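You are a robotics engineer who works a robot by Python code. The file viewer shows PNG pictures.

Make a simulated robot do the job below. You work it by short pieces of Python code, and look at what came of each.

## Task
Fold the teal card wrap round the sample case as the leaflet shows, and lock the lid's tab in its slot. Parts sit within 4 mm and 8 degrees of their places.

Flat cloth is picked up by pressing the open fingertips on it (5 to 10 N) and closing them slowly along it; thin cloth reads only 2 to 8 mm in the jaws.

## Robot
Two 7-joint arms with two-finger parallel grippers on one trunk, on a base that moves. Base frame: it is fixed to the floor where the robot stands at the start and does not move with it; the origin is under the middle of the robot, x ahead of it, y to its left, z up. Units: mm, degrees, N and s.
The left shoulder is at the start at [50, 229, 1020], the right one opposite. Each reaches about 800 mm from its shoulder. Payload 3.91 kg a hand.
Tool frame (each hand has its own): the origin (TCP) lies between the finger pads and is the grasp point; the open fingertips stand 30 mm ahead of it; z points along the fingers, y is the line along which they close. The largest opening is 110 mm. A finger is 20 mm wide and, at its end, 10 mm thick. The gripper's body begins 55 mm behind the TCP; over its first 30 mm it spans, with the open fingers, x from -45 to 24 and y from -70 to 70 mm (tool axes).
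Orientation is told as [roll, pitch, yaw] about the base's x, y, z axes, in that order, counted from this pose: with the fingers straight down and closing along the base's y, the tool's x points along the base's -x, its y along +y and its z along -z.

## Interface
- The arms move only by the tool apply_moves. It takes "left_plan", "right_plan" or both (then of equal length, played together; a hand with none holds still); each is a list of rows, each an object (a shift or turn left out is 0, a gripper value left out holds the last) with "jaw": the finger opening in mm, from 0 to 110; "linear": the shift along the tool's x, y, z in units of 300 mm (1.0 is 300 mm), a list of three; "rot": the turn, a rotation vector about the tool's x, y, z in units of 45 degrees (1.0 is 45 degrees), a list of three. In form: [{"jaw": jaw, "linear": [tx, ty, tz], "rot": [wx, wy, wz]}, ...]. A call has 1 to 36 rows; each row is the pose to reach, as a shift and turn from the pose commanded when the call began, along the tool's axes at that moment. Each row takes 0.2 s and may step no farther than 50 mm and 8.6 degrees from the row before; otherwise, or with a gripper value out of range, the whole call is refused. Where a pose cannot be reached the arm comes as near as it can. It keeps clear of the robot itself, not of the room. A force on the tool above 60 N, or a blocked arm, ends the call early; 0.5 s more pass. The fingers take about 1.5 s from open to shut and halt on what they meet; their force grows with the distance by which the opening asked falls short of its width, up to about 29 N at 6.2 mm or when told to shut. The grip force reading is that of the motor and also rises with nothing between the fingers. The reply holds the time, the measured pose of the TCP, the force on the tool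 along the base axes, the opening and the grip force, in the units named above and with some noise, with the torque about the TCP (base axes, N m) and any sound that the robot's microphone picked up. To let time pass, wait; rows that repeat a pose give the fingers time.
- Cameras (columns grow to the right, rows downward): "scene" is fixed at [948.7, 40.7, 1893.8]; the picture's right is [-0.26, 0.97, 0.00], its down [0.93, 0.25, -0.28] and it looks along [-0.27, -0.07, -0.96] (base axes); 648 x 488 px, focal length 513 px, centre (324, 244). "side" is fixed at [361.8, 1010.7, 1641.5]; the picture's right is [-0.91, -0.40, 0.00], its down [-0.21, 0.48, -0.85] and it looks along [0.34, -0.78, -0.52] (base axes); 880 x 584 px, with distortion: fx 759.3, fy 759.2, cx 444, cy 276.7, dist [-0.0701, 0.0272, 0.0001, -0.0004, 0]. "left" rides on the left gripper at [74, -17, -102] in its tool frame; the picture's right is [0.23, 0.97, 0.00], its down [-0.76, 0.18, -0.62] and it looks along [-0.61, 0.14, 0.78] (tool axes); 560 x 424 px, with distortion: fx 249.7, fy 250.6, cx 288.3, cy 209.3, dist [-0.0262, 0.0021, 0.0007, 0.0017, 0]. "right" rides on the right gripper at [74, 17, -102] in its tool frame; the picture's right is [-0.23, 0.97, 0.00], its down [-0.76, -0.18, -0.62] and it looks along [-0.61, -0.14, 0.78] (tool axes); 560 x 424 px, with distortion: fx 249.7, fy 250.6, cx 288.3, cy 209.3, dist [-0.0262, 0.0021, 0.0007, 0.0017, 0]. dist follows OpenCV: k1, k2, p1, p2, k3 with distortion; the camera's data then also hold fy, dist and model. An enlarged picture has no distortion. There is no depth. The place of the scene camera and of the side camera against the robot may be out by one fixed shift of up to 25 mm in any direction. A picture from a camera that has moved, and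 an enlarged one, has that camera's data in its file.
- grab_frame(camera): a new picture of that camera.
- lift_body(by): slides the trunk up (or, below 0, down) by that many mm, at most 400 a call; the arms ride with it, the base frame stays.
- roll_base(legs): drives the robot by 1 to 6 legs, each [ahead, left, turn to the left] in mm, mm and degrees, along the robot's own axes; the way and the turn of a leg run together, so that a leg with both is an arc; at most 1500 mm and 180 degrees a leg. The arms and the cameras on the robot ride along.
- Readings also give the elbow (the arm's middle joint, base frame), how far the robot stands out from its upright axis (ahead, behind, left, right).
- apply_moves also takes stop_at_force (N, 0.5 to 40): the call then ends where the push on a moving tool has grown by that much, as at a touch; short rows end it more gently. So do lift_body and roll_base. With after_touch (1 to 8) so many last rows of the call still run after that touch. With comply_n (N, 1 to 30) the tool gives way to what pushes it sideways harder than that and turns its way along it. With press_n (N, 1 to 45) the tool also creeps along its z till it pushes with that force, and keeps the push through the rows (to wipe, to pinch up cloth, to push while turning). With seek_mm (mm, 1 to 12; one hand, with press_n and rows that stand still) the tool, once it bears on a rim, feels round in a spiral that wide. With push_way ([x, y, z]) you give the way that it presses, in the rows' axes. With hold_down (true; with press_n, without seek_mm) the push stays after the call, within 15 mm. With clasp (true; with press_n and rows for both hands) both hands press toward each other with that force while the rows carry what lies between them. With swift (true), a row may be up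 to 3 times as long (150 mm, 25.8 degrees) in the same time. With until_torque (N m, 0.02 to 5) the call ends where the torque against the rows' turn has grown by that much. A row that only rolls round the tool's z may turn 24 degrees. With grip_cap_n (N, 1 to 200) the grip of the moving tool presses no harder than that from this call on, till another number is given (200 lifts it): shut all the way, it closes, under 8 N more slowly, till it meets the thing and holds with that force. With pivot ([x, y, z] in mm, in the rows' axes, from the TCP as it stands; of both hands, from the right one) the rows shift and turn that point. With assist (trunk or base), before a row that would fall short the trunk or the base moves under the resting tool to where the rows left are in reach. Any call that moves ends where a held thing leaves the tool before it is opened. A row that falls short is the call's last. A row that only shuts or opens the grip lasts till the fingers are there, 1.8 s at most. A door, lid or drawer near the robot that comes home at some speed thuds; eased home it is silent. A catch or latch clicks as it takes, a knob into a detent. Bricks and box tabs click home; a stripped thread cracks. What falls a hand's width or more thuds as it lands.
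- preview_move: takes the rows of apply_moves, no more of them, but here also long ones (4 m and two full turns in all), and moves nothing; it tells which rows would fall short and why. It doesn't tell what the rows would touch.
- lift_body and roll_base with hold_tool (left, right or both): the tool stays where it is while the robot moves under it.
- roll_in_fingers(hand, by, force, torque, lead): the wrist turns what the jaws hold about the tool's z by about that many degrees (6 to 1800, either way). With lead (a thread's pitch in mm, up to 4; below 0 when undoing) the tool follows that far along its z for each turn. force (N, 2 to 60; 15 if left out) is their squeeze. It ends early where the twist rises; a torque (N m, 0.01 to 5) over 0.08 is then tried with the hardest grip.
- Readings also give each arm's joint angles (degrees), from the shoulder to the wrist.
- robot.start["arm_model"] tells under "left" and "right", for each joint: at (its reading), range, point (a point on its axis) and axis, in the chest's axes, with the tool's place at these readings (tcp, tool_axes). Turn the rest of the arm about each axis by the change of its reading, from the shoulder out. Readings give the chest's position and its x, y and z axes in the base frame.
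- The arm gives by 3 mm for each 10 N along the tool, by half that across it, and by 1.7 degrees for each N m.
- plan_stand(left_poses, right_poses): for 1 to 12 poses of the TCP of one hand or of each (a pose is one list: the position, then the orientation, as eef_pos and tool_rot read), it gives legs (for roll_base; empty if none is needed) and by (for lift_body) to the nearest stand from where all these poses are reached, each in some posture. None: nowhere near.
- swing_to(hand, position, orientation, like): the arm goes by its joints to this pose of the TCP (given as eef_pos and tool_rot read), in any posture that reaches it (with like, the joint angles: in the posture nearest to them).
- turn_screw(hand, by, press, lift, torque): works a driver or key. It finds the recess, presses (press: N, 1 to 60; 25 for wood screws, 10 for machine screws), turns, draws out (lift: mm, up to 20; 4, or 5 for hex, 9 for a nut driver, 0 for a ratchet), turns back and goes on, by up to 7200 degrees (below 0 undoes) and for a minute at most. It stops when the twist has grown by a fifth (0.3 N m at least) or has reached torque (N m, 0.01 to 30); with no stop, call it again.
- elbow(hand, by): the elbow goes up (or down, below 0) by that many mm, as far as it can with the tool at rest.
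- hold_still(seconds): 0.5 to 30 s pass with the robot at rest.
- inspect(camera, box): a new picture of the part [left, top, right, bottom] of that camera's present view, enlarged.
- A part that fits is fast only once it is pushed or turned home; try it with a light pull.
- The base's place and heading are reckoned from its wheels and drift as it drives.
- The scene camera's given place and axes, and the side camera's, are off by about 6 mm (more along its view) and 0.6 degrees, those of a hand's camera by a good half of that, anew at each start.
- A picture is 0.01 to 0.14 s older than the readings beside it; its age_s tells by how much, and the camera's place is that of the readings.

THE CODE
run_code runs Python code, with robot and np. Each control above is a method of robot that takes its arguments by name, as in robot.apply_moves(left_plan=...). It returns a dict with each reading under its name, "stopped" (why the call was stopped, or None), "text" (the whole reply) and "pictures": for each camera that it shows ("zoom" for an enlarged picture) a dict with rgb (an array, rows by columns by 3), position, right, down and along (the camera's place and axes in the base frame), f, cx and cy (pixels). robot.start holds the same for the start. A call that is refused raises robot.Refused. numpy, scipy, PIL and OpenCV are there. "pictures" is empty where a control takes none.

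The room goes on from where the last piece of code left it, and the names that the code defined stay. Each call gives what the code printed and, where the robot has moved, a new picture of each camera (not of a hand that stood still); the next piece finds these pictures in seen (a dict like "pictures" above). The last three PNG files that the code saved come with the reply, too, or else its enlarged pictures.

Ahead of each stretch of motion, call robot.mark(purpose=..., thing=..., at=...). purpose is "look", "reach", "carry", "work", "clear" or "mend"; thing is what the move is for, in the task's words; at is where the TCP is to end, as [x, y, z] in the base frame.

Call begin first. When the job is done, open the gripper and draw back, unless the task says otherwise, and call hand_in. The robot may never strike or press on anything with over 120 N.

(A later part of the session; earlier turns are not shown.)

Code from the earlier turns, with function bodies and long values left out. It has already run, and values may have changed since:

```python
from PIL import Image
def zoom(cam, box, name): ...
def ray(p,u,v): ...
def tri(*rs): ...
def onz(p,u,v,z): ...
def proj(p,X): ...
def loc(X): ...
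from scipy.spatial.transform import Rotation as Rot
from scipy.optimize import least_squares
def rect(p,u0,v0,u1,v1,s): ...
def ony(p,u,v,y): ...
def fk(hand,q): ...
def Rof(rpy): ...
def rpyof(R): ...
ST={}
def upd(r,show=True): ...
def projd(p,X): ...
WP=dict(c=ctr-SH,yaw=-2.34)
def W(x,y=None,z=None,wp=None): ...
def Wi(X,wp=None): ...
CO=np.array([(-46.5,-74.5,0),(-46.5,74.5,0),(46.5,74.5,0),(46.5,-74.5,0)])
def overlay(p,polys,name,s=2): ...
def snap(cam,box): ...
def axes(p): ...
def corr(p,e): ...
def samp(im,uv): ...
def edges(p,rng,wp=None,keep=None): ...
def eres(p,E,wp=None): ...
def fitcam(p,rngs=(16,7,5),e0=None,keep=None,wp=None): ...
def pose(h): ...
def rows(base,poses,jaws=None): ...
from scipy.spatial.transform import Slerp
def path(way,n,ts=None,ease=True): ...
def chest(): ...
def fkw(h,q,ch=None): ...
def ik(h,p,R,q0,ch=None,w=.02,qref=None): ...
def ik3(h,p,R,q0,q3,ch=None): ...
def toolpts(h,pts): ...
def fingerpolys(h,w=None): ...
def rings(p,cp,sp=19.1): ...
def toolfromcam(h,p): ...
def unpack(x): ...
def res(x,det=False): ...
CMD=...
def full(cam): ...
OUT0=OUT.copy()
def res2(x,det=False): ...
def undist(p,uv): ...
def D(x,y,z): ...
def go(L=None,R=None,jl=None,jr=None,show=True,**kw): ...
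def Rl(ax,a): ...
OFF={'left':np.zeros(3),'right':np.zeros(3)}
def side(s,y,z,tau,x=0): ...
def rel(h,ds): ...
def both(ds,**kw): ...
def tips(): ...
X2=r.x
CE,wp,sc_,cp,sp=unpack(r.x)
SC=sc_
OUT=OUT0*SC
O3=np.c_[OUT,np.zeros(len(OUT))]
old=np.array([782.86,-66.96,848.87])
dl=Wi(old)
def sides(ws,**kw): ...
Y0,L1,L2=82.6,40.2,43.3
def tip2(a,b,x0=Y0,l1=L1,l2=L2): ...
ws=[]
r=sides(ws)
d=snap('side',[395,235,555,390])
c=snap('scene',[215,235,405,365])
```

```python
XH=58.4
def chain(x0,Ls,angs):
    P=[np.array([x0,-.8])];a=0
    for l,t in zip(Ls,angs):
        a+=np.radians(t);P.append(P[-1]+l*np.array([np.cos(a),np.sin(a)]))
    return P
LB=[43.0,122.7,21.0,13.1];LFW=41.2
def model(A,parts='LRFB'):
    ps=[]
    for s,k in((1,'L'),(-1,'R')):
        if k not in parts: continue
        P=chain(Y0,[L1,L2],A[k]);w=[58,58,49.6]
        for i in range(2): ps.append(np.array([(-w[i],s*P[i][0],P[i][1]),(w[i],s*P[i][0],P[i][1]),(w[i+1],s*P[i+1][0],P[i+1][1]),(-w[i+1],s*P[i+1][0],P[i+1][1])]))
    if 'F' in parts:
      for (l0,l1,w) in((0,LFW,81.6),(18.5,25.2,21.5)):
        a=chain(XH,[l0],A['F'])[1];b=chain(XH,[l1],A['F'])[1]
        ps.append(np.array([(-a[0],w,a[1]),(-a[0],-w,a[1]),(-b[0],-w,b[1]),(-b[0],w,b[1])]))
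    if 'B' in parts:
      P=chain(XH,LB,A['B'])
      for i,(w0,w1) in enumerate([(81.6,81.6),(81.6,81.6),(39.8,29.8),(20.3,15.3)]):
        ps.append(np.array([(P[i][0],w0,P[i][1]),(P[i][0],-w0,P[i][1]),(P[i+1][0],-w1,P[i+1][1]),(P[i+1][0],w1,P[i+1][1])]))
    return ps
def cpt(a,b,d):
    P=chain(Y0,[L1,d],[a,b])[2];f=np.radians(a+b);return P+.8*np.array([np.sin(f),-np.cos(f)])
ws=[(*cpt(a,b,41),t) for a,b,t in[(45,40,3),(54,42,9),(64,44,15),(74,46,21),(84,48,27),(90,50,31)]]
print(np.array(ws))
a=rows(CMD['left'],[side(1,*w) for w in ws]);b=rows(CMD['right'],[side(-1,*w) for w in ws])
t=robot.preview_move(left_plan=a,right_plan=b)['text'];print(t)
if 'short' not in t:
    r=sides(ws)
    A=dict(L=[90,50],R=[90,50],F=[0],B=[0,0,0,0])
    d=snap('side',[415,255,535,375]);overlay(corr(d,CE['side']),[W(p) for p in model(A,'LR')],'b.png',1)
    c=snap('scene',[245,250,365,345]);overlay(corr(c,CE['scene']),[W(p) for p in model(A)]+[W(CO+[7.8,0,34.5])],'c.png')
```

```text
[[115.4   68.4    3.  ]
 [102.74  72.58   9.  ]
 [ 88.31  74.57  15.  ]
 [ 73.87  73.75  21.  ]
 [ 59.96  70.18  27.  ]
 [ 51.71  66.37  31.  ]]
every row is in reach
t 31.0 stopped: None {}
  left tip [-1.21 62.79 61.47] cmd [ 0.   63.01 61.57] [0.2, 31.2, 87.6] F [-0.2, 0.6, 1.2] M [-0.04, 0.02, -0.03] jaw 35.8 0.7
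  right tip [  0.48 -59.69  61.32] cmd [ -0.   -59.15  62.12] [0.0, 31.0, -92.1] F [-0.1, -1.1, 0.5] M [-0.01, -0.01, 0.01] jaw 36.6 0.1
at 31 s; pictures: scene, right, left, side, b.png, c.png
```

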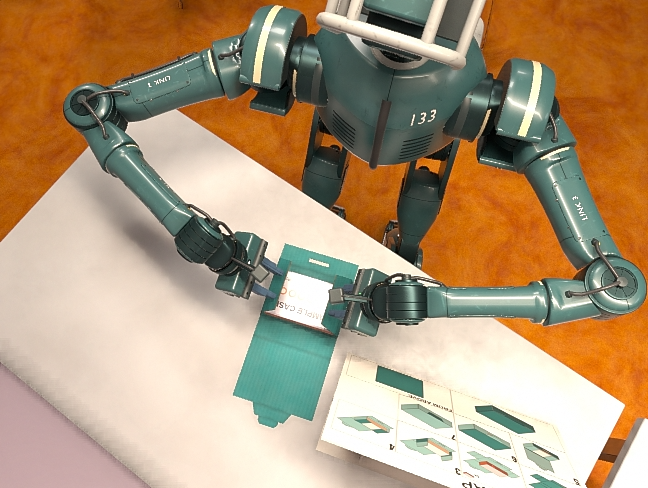

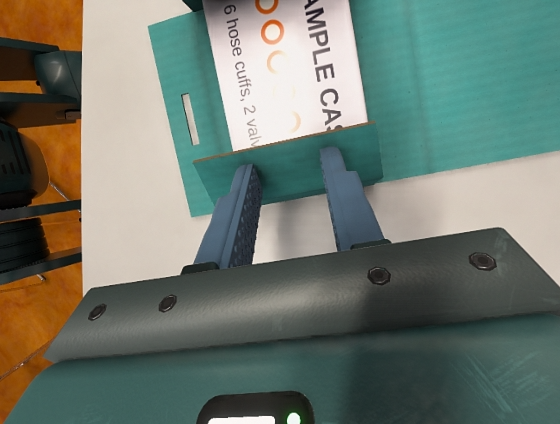

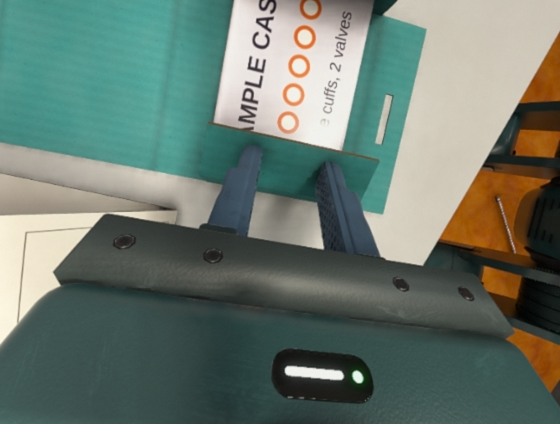

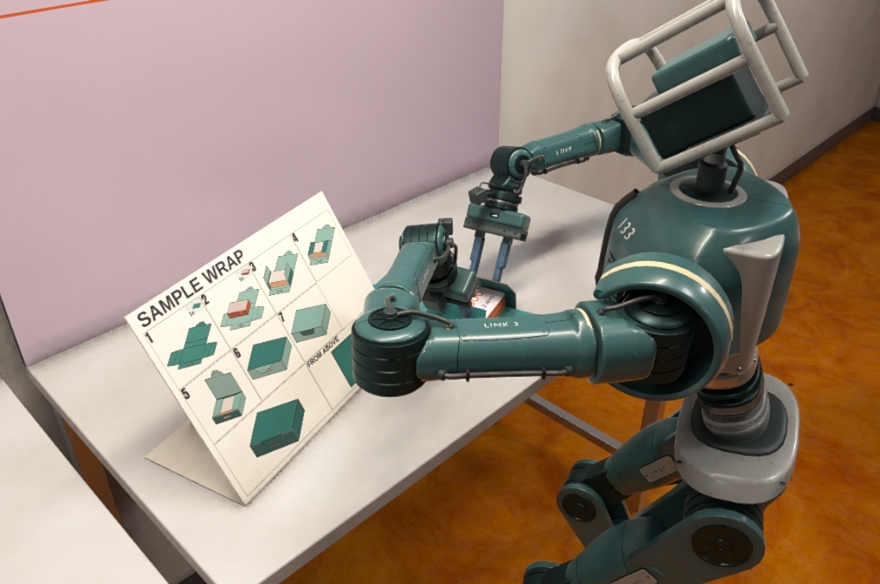

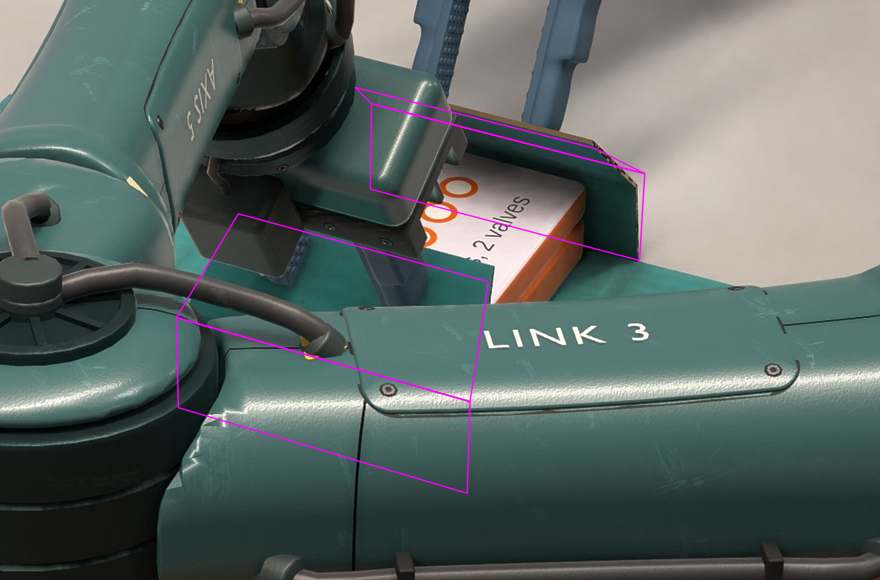

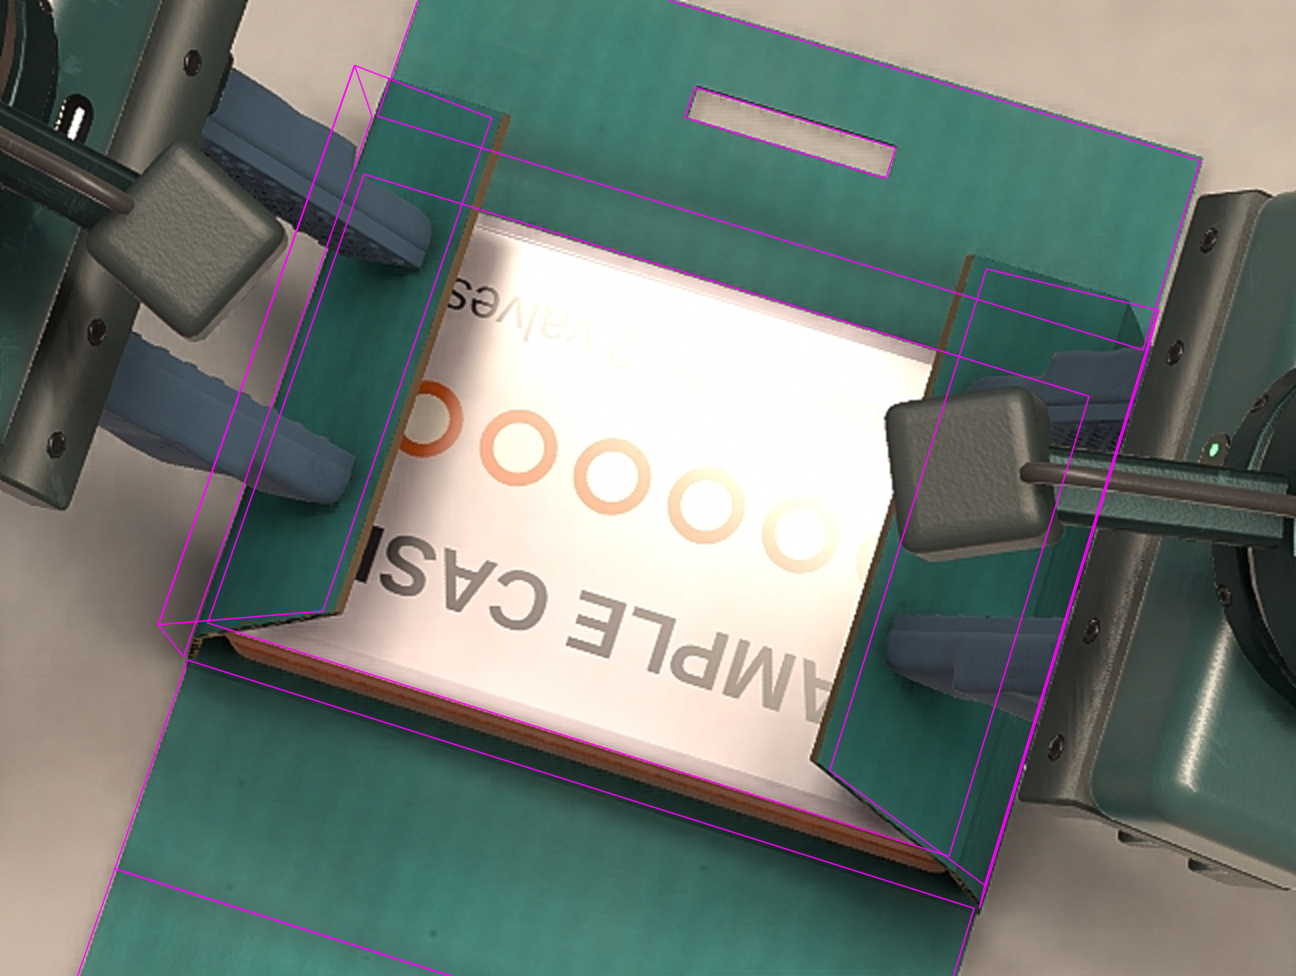

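```python
def onx(p,u,v,x,ax=0):
    o,d=ray(p,u,v);o2=Wi(o);d2=Wi(o+d)-o2;return o2+d2*(x-o2[ax])/d2[ax]
def fitside(p,s,uvs,a0=(90,50)):
    def f(a):
        P=chain(Y0,[L1,L2],a);X=np.array([(-58,s*P[1][0],P[1][1]),(58,s*P[1][0],P[1][1]),(-49.6,s*P[2][0],P[2][1]),(49.6,s*P[2][0],P[2][1])])
        return np.concatenate([projd(p,W(x))[0]-uv for x,uv in zip(X,uvs) if uv is not None])
    r=least_squares(f,a0);return r.x,r.fun
cc_=corr(c,CE['scene'])
print(fitside(cc_,-1,np.array([(390,80),(200,635),(505,117),(338,613)])/2))
print(fitside(cc_,1,np.array([(1130,305),(955,875),(970,257),(816,762)])/2))
```

```text
(array([101.23,  29.91]), array([ 1.28, -1.04, -1.28,  1.26,  0.49,  0.34, -0.57, -0.14]))
(array([98.4 , 36.11]), array([-0.25, -1.48, -0.01,  0.54,  0.7 ,  2.11, -1.  ,  0.78]))
at 31 s; pictures: none, as the robot has not moved
```

```python
def outb(a,b,d,t):
    y,z=cpt(a,b,d);return (y-20*np.cos(np.radians(t)),z+20*np.sin(np.radians(t)),t)
ws=[(*cpt(99,41,37),31),(*cpt(98,51,37),31)]+[outb(a,b,17,30) for a,b in[(96,64),(94,77),(92,89),(90,98),(89,101)]]
print(np.array(ws))
robot.mark(purpose='work',thing="wrap's side flaps",at=side(-1,*ws[-1])[0].tolist())
r=sides(ws)
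def views(A,parts='LRFB'):
    global dS,cS
    dS=corr(snap('side',[415,255,535,375]),CE['side']);overlay(dS,[W(p) for p in model(A,parts)],'b.png',1)
    cS=corr(snap('scene',[245,250,365,345]),CE['scene']);overlay(cS,[W(p) for p in model(A,parts)]+[W(CO+[7.8,0,34.5])],'c.png')
A=dict(L=[89,98],R=[89,98],F=[0],B=[0,0,0,0]);views(A)
```

```text
[[48.48 63.3  31.  ]
 [45.7  58.75 31.  ]
 [45.38 55.75 30.  ]
 [45.81 52.75 30.  ]
 [46.87 49.88 30.  ]
 [48.33 47.83 30.  ]
 [49.1  47.23 30.  ]]
t 32.7 stopped: None {}
  left tip [-1.09 60.48 43.58] cmd [ 0.   60.49 42.58] [0.0, 30.1, 87.6] F [-1.3, -0.9, 3.5] M [-0.08, 0.02, -0.02] jaw 35.4 0.1
  right tip [  0.79 -55.23  44.1 ] cmd [ -0.   -56.63  43.13] [0.2, 30.2, -92.1] F [0.4, 1.3, 4.6] M [0.05, -0.03, 0.0] jaw 36.6 0.0
at 33 s; pictures: scene, right, left, side, b.png, c.png
```

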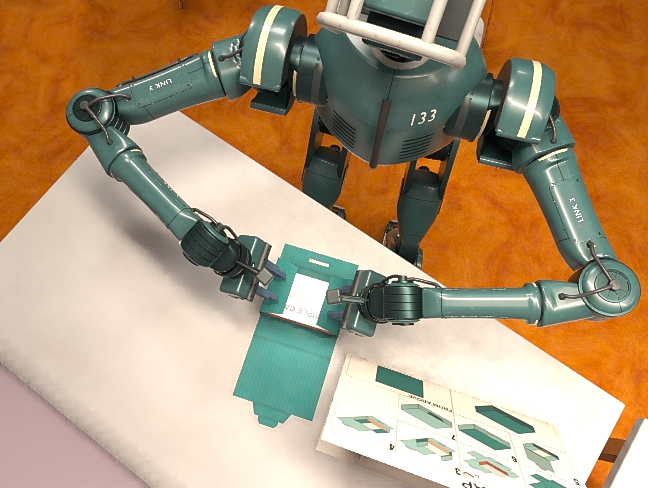

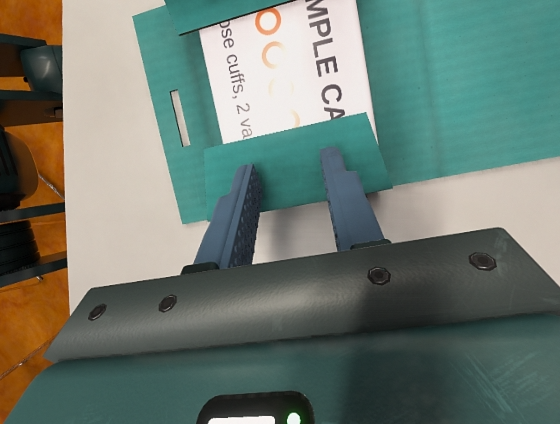

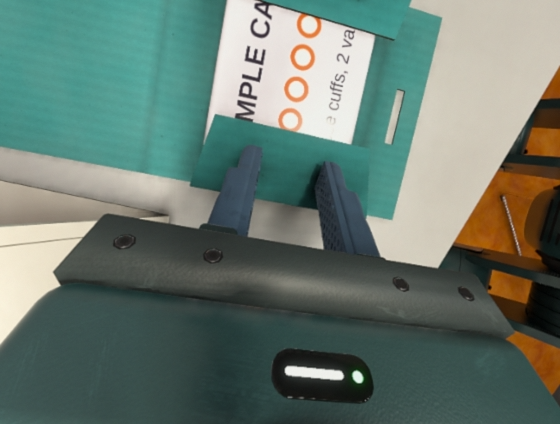

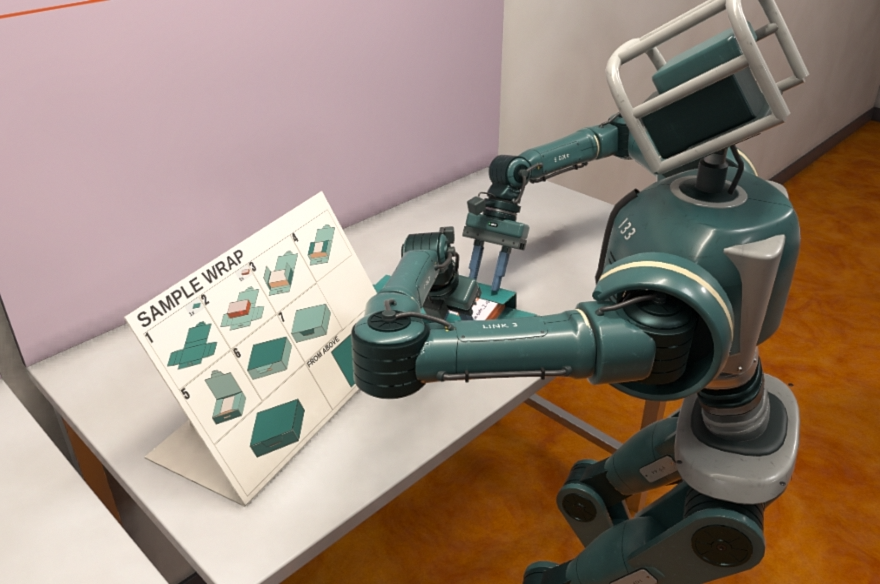

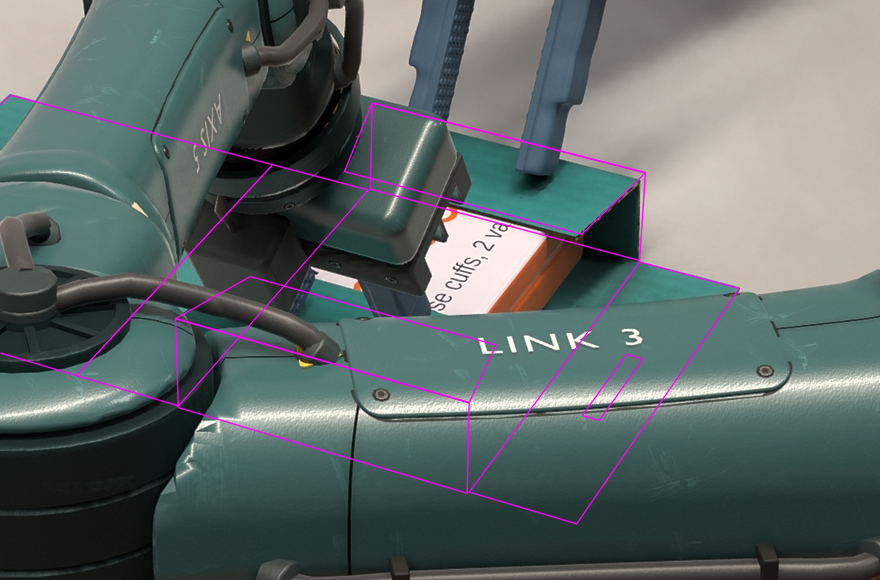

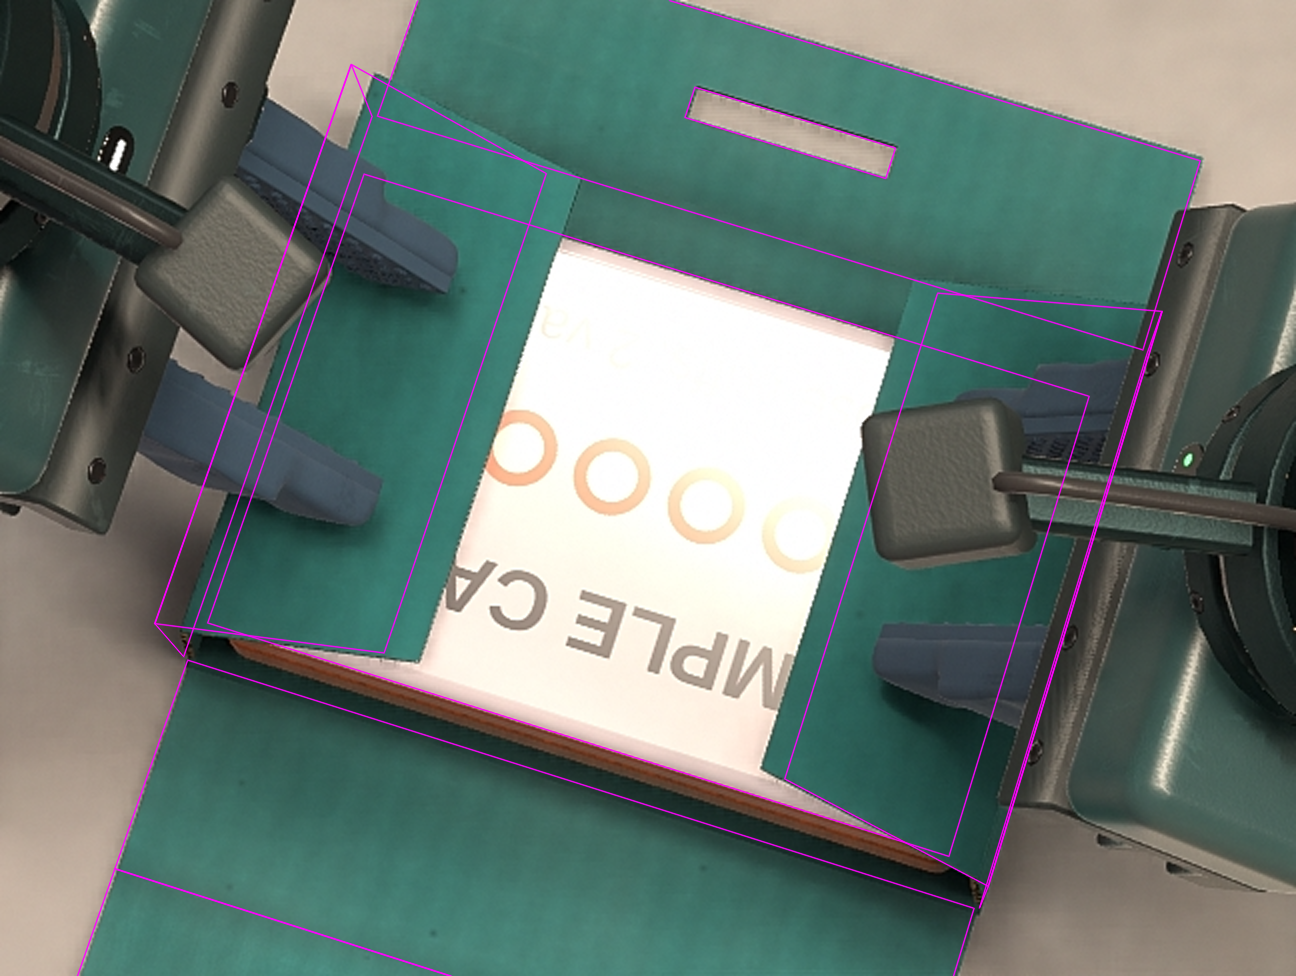

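```python
r=go(rel('left',[(0,3,-.5),(0,6.5,-.9)]),rel('right',[(0,-4,-.5),(0,-8.5,-.9)]))
A=dict(L=[86,100],R=[86,100],F=[0],B=[0,0,0,0]);views(A)
Image.open('c.png').save('a.png')
robot.mark(purpose='clear',thing="wrap's side flaps",at=(CMD['right'][0]+D(0,-22,45)).tolist())
r=both([(0,6),(-3,17),(-11,32),(-22,45)])
A=dict(L=[85,85],R=[85,85],F=[0],B=[0,0,0,0]);views(A)
```

```text
t 33.5 stopped: None {}
  left tip [-0.79 66.5  43.83] cmd [ 0.   66.99 41.68] [-0.1, 30.3, 87.6] F [-0.4, -0.4, 5.4] M [-0.02, 0.07, -0.03] jaw 35.6 0.0
  right tip [  0.45 -65.3   44.78] cmd [ -0.   -65.13  42.23] [0.1, 30.1, -92.1] F [0.7, 0.6, 7.3] M [0.04, 0.01, 0.03] jaw 36.6 0.0
t 34.9 stopped: None {}
  left tip [-0.88 88.1  86.52] cmd [ 0.   88.99 86.68] [-0.1, 29.9, 87.6] F [0.7, -0.9, 0.0] M [0.03, 0.02, 0.0] jaw 35.6 0.0
  right tip [ -0.49 -87.59  86.1 ] cmd [ -0.   -87.13  87.23] [-0.1, 29.8, -92.3] F [0.9, -0.5, -0.8] M [0.0, 0.01, -0.03] jaw 36.6 0.1
at 35 s; pictures: scene, right, left, side, a.png, b.png, c.png
```

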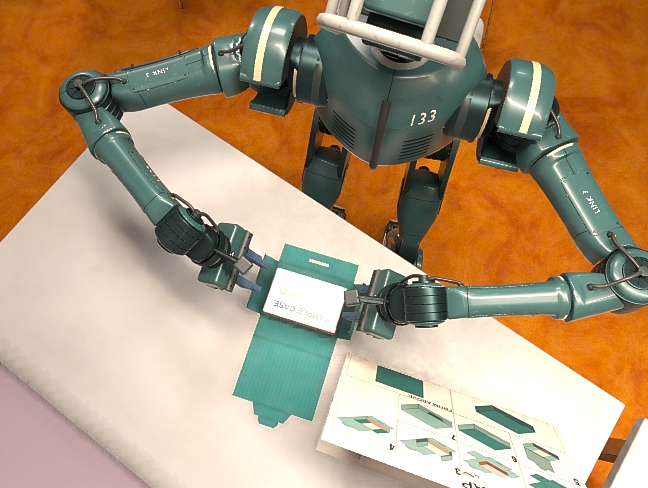

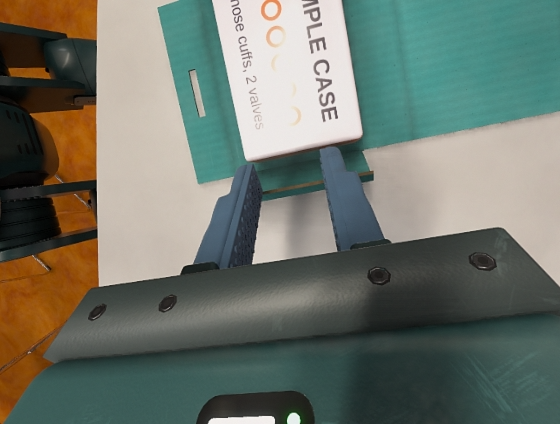

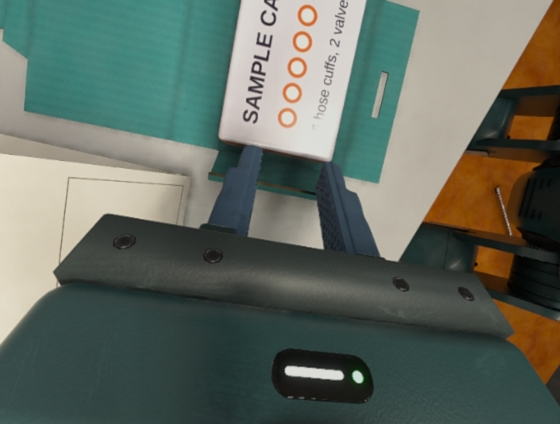

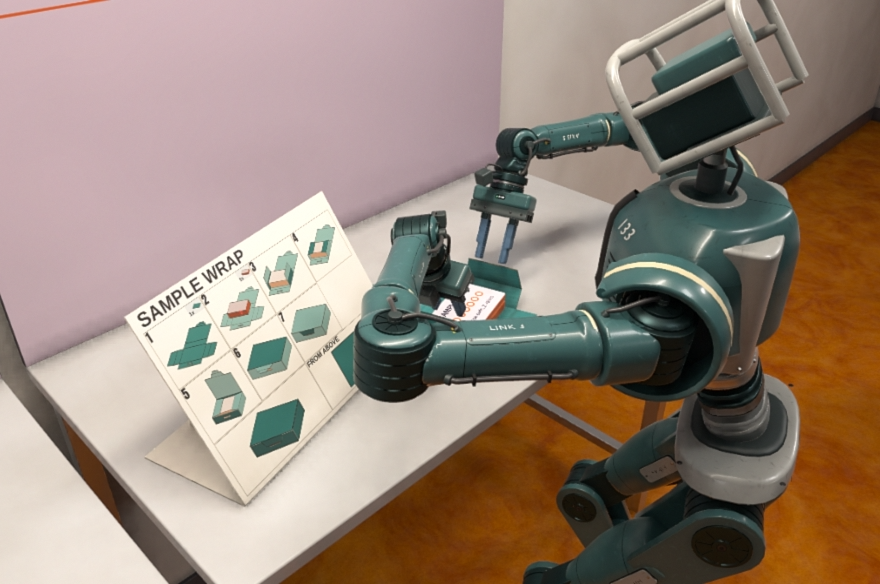

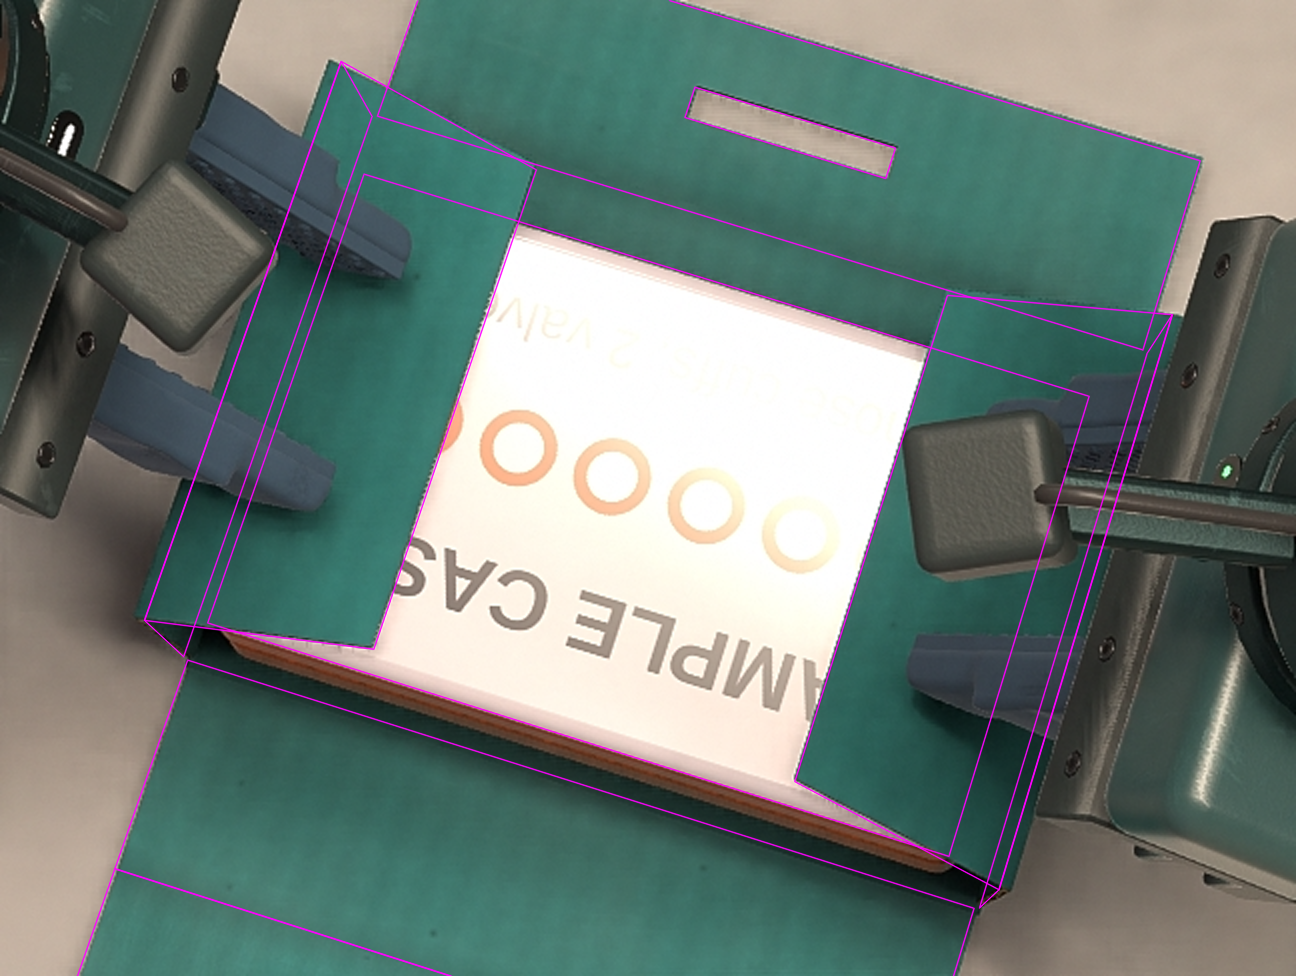

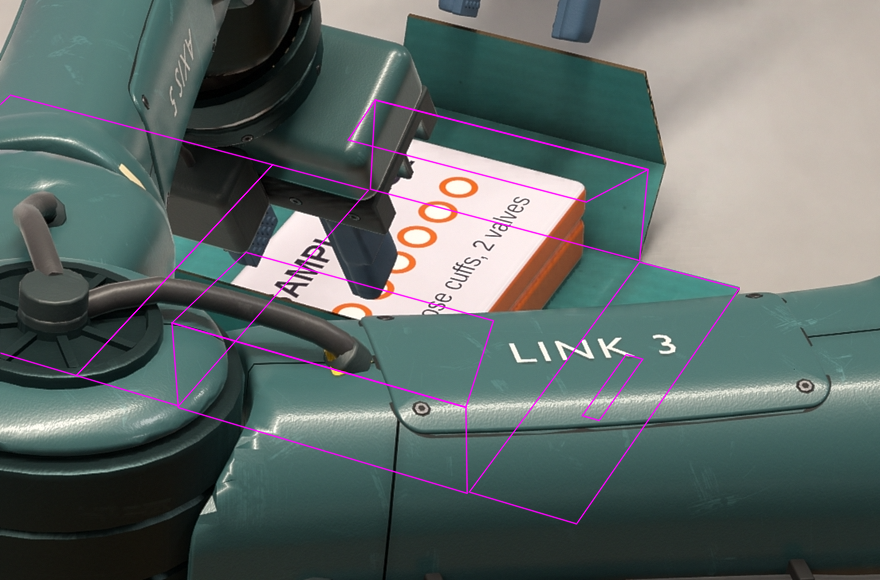

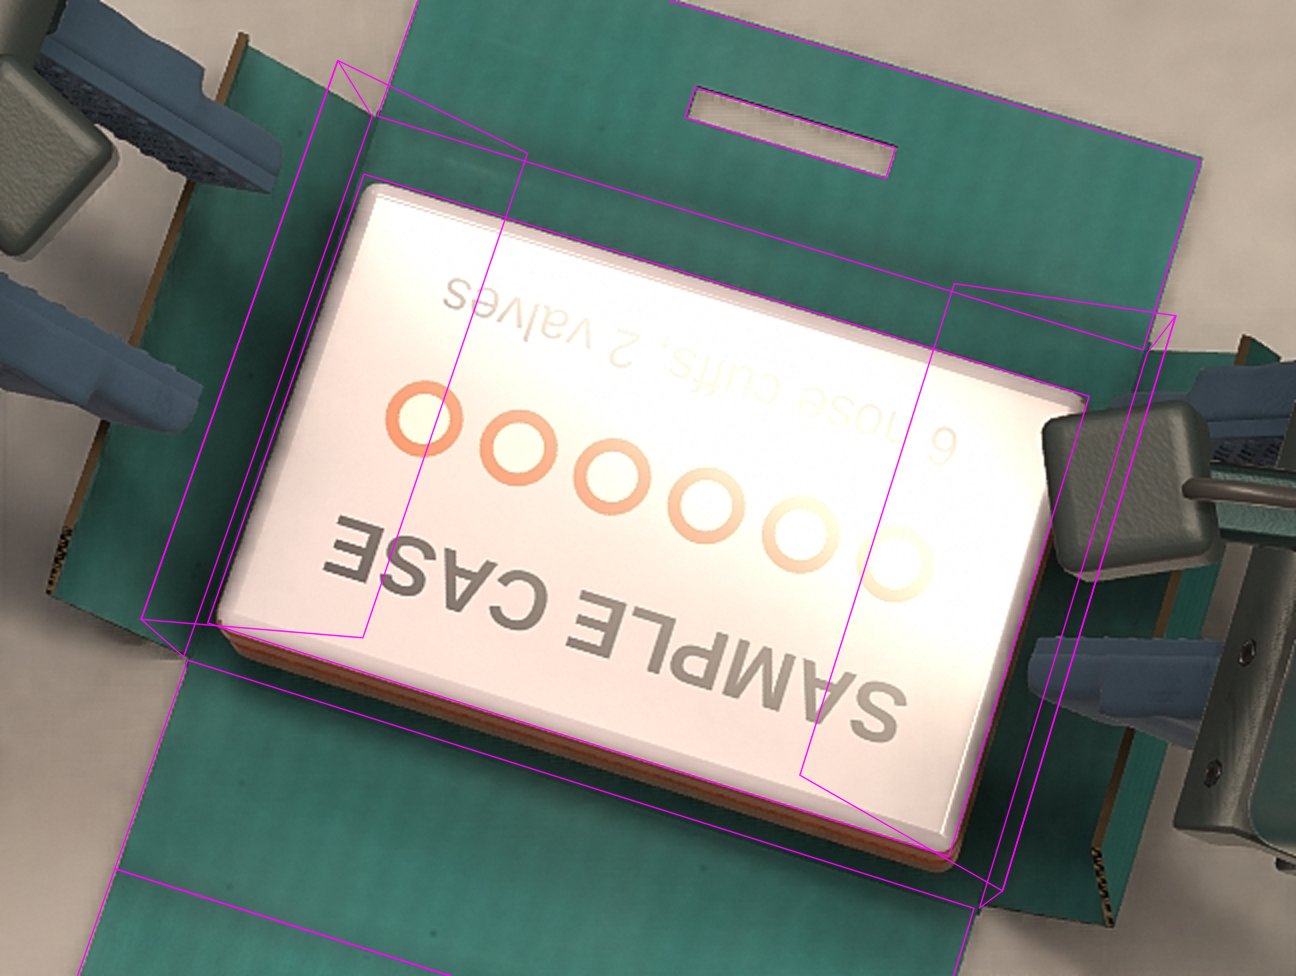

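```python
print(fitside(cS,-1,[None,np.array((50,595))/2,np.array((245,37))/2,np.array((68,525))/2]))
print(fitside(dS,-1,[np.array((664,163)),None,np.array((645,71)),np.array((409,15))]))
print(fitside(cS,1,np.array([(1278,355),(1110,925),(1243,337),(1097,848)])/2))
print(ST['left_joint angles'],ST['right_joint angles'])
```

```text
(array([54.67, 45.09]), array([-0.27, -0.02, -0.07, -1.53,  0.39,  0.56]))
(array([54.23, 45.98]), array([ 2.07, -2.04, -0.85,  0.41, -0.04, -1.  ]))
(array([52.21, 47.46]), array([-0.56,  0.72, -1.06,  2.14,  1.05,  1.47, -1.52,  0.37]))
[95.8, 39.7, -95.1, 113.1, -75.4, 58.8, -22.7] [88.2, 64.1, -86.0, 119.1, -72.5, 67.6, -35.8]
at 35 s; pictures: none, as the robot has not moved
```

```python
def Rfw(rho,yaw=0,roll=0,spin=0):
    # rho>0: fingers point forward (+x); yaw: about the tool; spin: about the vertical afterwards
    return Rl('z',spin)@Rl('x',roll)@Rl('y',-rho)@Rof([0,0,WP['yaw']+yaw])
def at(pt,R,tp=(0,0,30)): return W(np.array(pt,float))-R@np.array(tp,float),R
def prev(L=None,R=None,jl=None,jr=None):
    a={}
    if L is not None: a['left_plan']=rows(CMD['left'],L,jl)
    if R is not None: a['right_plan']=rows(CMD['right'],R,jr)
    return robot.preview_move(**a)['text']
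n=16
Rt=Rfw(12,-180)
pr=path([CMD['right'],at((150,-60,110),Rfw(6,-140)),at((262,0,-1),Rt,(-10,0,30))],n)
for name,tg in [('front yaw0',at((-104,0,-1),Rfw(-1.5,0),(-10,0,30))),('front yaw180',at((-104,0,-1),Rfw(-1.5,180),(10,0,30)))]+[('hold %d'%r_,at((-35,0,40),Rfw(r_,0),(10,0,30))) for r_ in(15,25,35,45)]:
    pl=path([CMD['left'],tg],n)
    print(name,prev(pl,pr))
```

```text
front yaw0 every row is in reach
front yaw180 every row is in reach
hold 15 every row is in reach
hold 25 every row is in reach
hold 35 every row is in reach
hold 45 every row is in reach
at 35 s; pictures: scene, side
```

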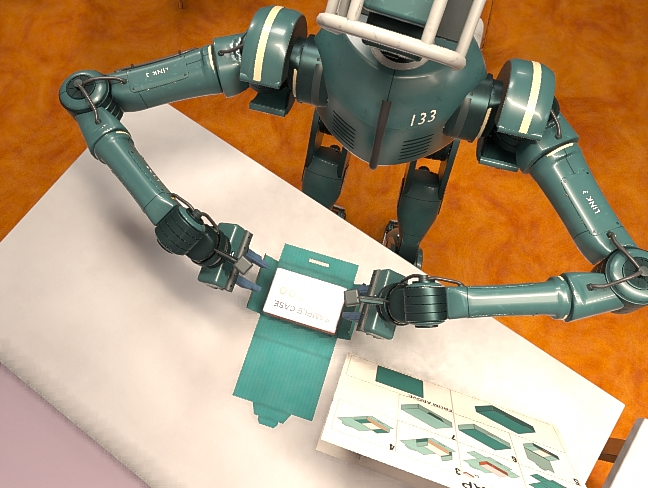

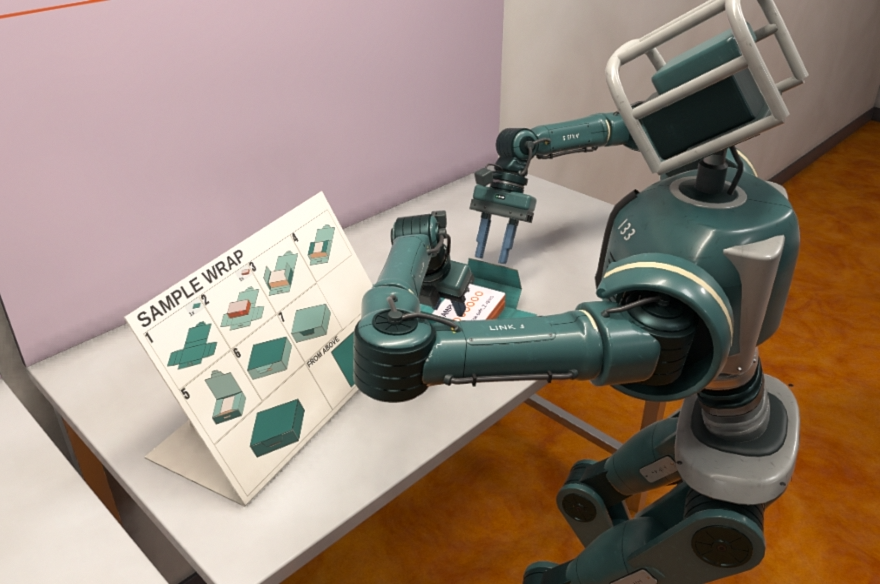

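```python
for r_ in(0,20,35,45):
    pl=path([CMD['left'],at((-35,0,30),Rfw(r_,0),(10,0,30))],10)+[at((-35-10*i,0,30),Rfw(r_,0),(10,0,30)) for i in range(1,21)]
    pr=path([CMD['right'],at((262,0,20),Rt,(-10,0,30))],10);pr+= [pr[-1]]*20
    print(r_,prev(pl,pr)[:420])
sd_=corr(full('side'),CE['side'])
for uv in undist(sd_,[(622,205),(611,222),(603,250),(599,272)]): print(ony(sd_,*uv,0))
Image.fromarray(snap('scene',[280,20,480,200])['rgb']).save('a.png');Image.fromarray(snap('side',[560,160,840,520])['rgb']).save('b.png')
```

```text
0 left hand would fall short: row 25, 26, 27, 28, 29, 30 (row 25: the arm would meet the robot's body; short by 8.0 mm and 0.0 degrees; no clear posture reaches the last pose from here; it does with the base -71.0 mm ahead and 71.0 to the left; it does with the tool turned by [1.0, 30.0, 0.0] degrees about the base axes; with assist the robot looks for a place from which the rows are in reach)
20 left hand would fall short: row 21, 22, 23, 24, 25, 26, 27, 28, 29, 30 (row 21: the arm would meet the robot's body; short by 11.0 mm and 0.0 degrees; no clear posture reaches the last pose from here; it does with the base -100.0 mm ahead and 0.0 to the left and the trunk moved by 150.0; with assist the robot looks for a place from which the rows are in reach)
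35 left hand would fall short: row 18, 19, 20, 21, 22, 23, 24, 25, 26, 27, 28, 29, 30 (row 18: the arm would meet the robot's body; short by 10.0 mm and 0.0 degrees; no clear posture reaches the last pose from here; it does with the base -100.0 mm ahead and 0.0 to the left and the trunk moved by 150.0; with assist the robot looks for a place from which the rows are in reach)
45 left hand would fall short: row 15, 16, 17, 18, 19, 20, 21, 22, 23, 24, 25, 26, 27, 28, 29, 30 (row 15: the arm would meet the robot's body; short by 10.0 mm and 0.0 degrees; no clear posture reaches the last pose from here; it does with the base -200.0 mm ahead and 0.0 to the left; with assist the robot looks for a place from which the rows are in reach)
[ 527.54    0.   1172.51]
[ 540.1     0.   1142.58]
[ 546.69    0.   1094.38]
[ 548.62    0.   1055.68]
at 35 s; pictures: scene, side, a.png, b.png
```

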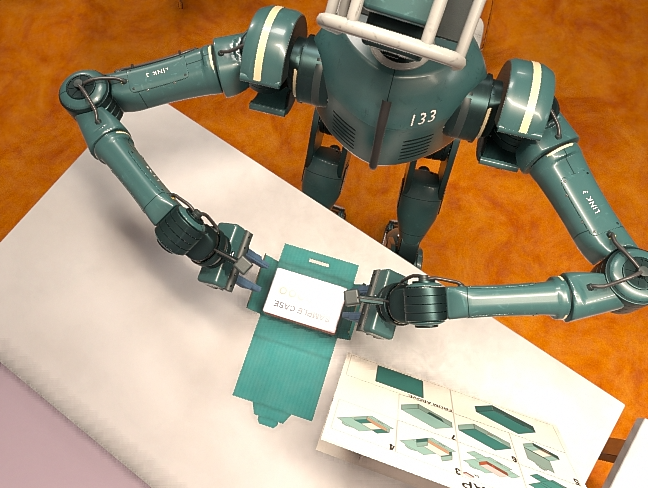

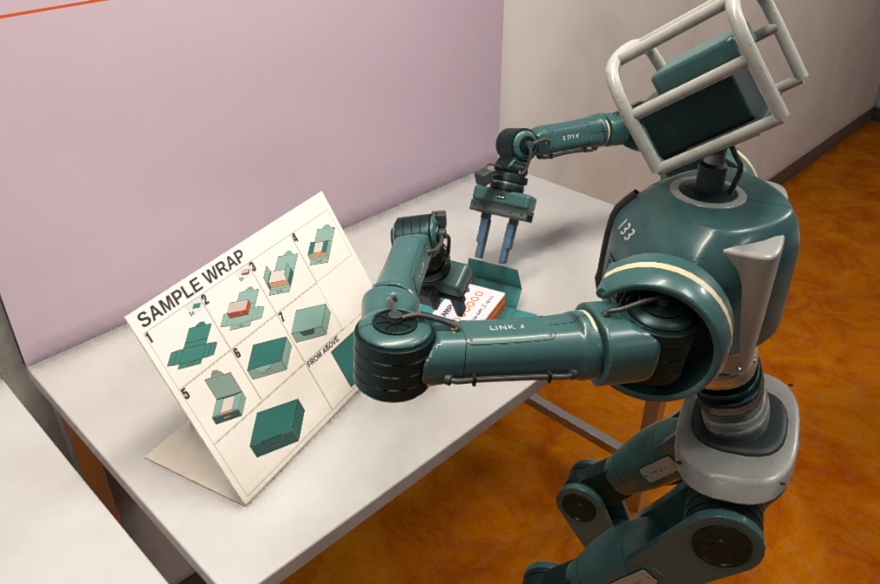

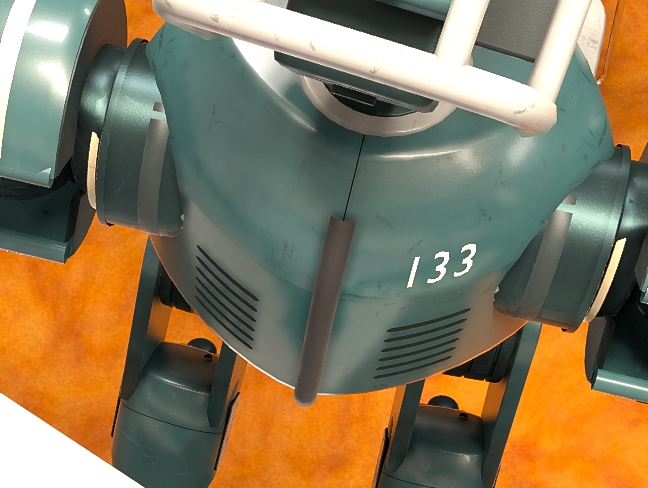

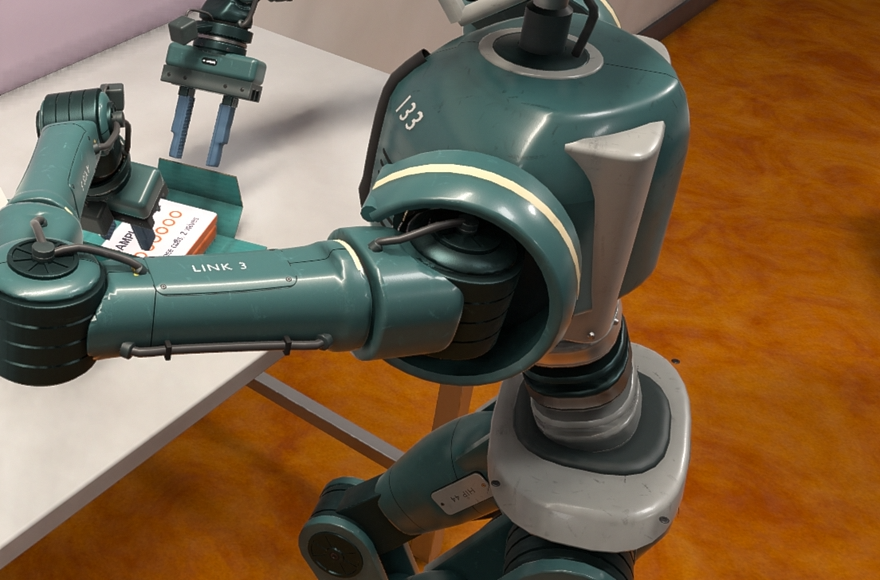

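```python
n=14
def front(x,z,rho,y=0): return at((x,y+2,z+.35),Rfw(rho,0),(-10,0,30))
Rm=Rot.from_matrix([CMD['left'][1],Rfw(-1.5,0)]);sl=Slerp([0,1],Rm)
pl=path([CMD['left'],at((-60,35,80),sl(.5).as_matrix()),at((-108,5,35),sl(.88).as_matrix()),front(-103.5,0,-1.5)],n)
ta=side(-1,2,34.5+20*np.sin(np.radians(20))+1,20,x=33)
pr=path([CMD['right'],side(-1,45,88,27,x=22),side(-1,6,58,21,x=33),ta],n,ts=[0,.45,.8,1])
jl=[36]*5+list(np.linspace(42,92,n-5));jr=list(np.linspace(34,20,5))+[20]*(n-5)
t=prev(pl,pr,jl,jr);print(t)
if 'short' not in t:
    robot.mark(purpose='reach',thing="wrap's front wall",at=pl[-1][0].tolist())
    r=go(pl,pr,jl,jr)
    b=snap('left',[140,90,440,260]);overlay(corr(b,CE['left']),[W(p) for p in model(dict(F=[0]),'F')]+fingerpolys('left'),'a.png')
```

```text
every row is in reach
t 38.2 stopped: None {}
  left tip [-114.12    1.81    0.34] cmd [-113.5     2.      0.61] [-0.2, 1.5, -2.5] F [1.2, 0.4, -0.4] M [0.05, 0.01, 0.04] jaw 92.0 0.1
  right tip [ 32.71 -11.05  38.69] cmd [ 33.   -10.27  39.82] [0.0, 20.3, -92.1] F [0.0, -0.2, 0.8] M [-0.02, -0.01, -0.01] jaw 20.7 0.2
at 38 s; pictures: scene, right, left, side, a.png
```

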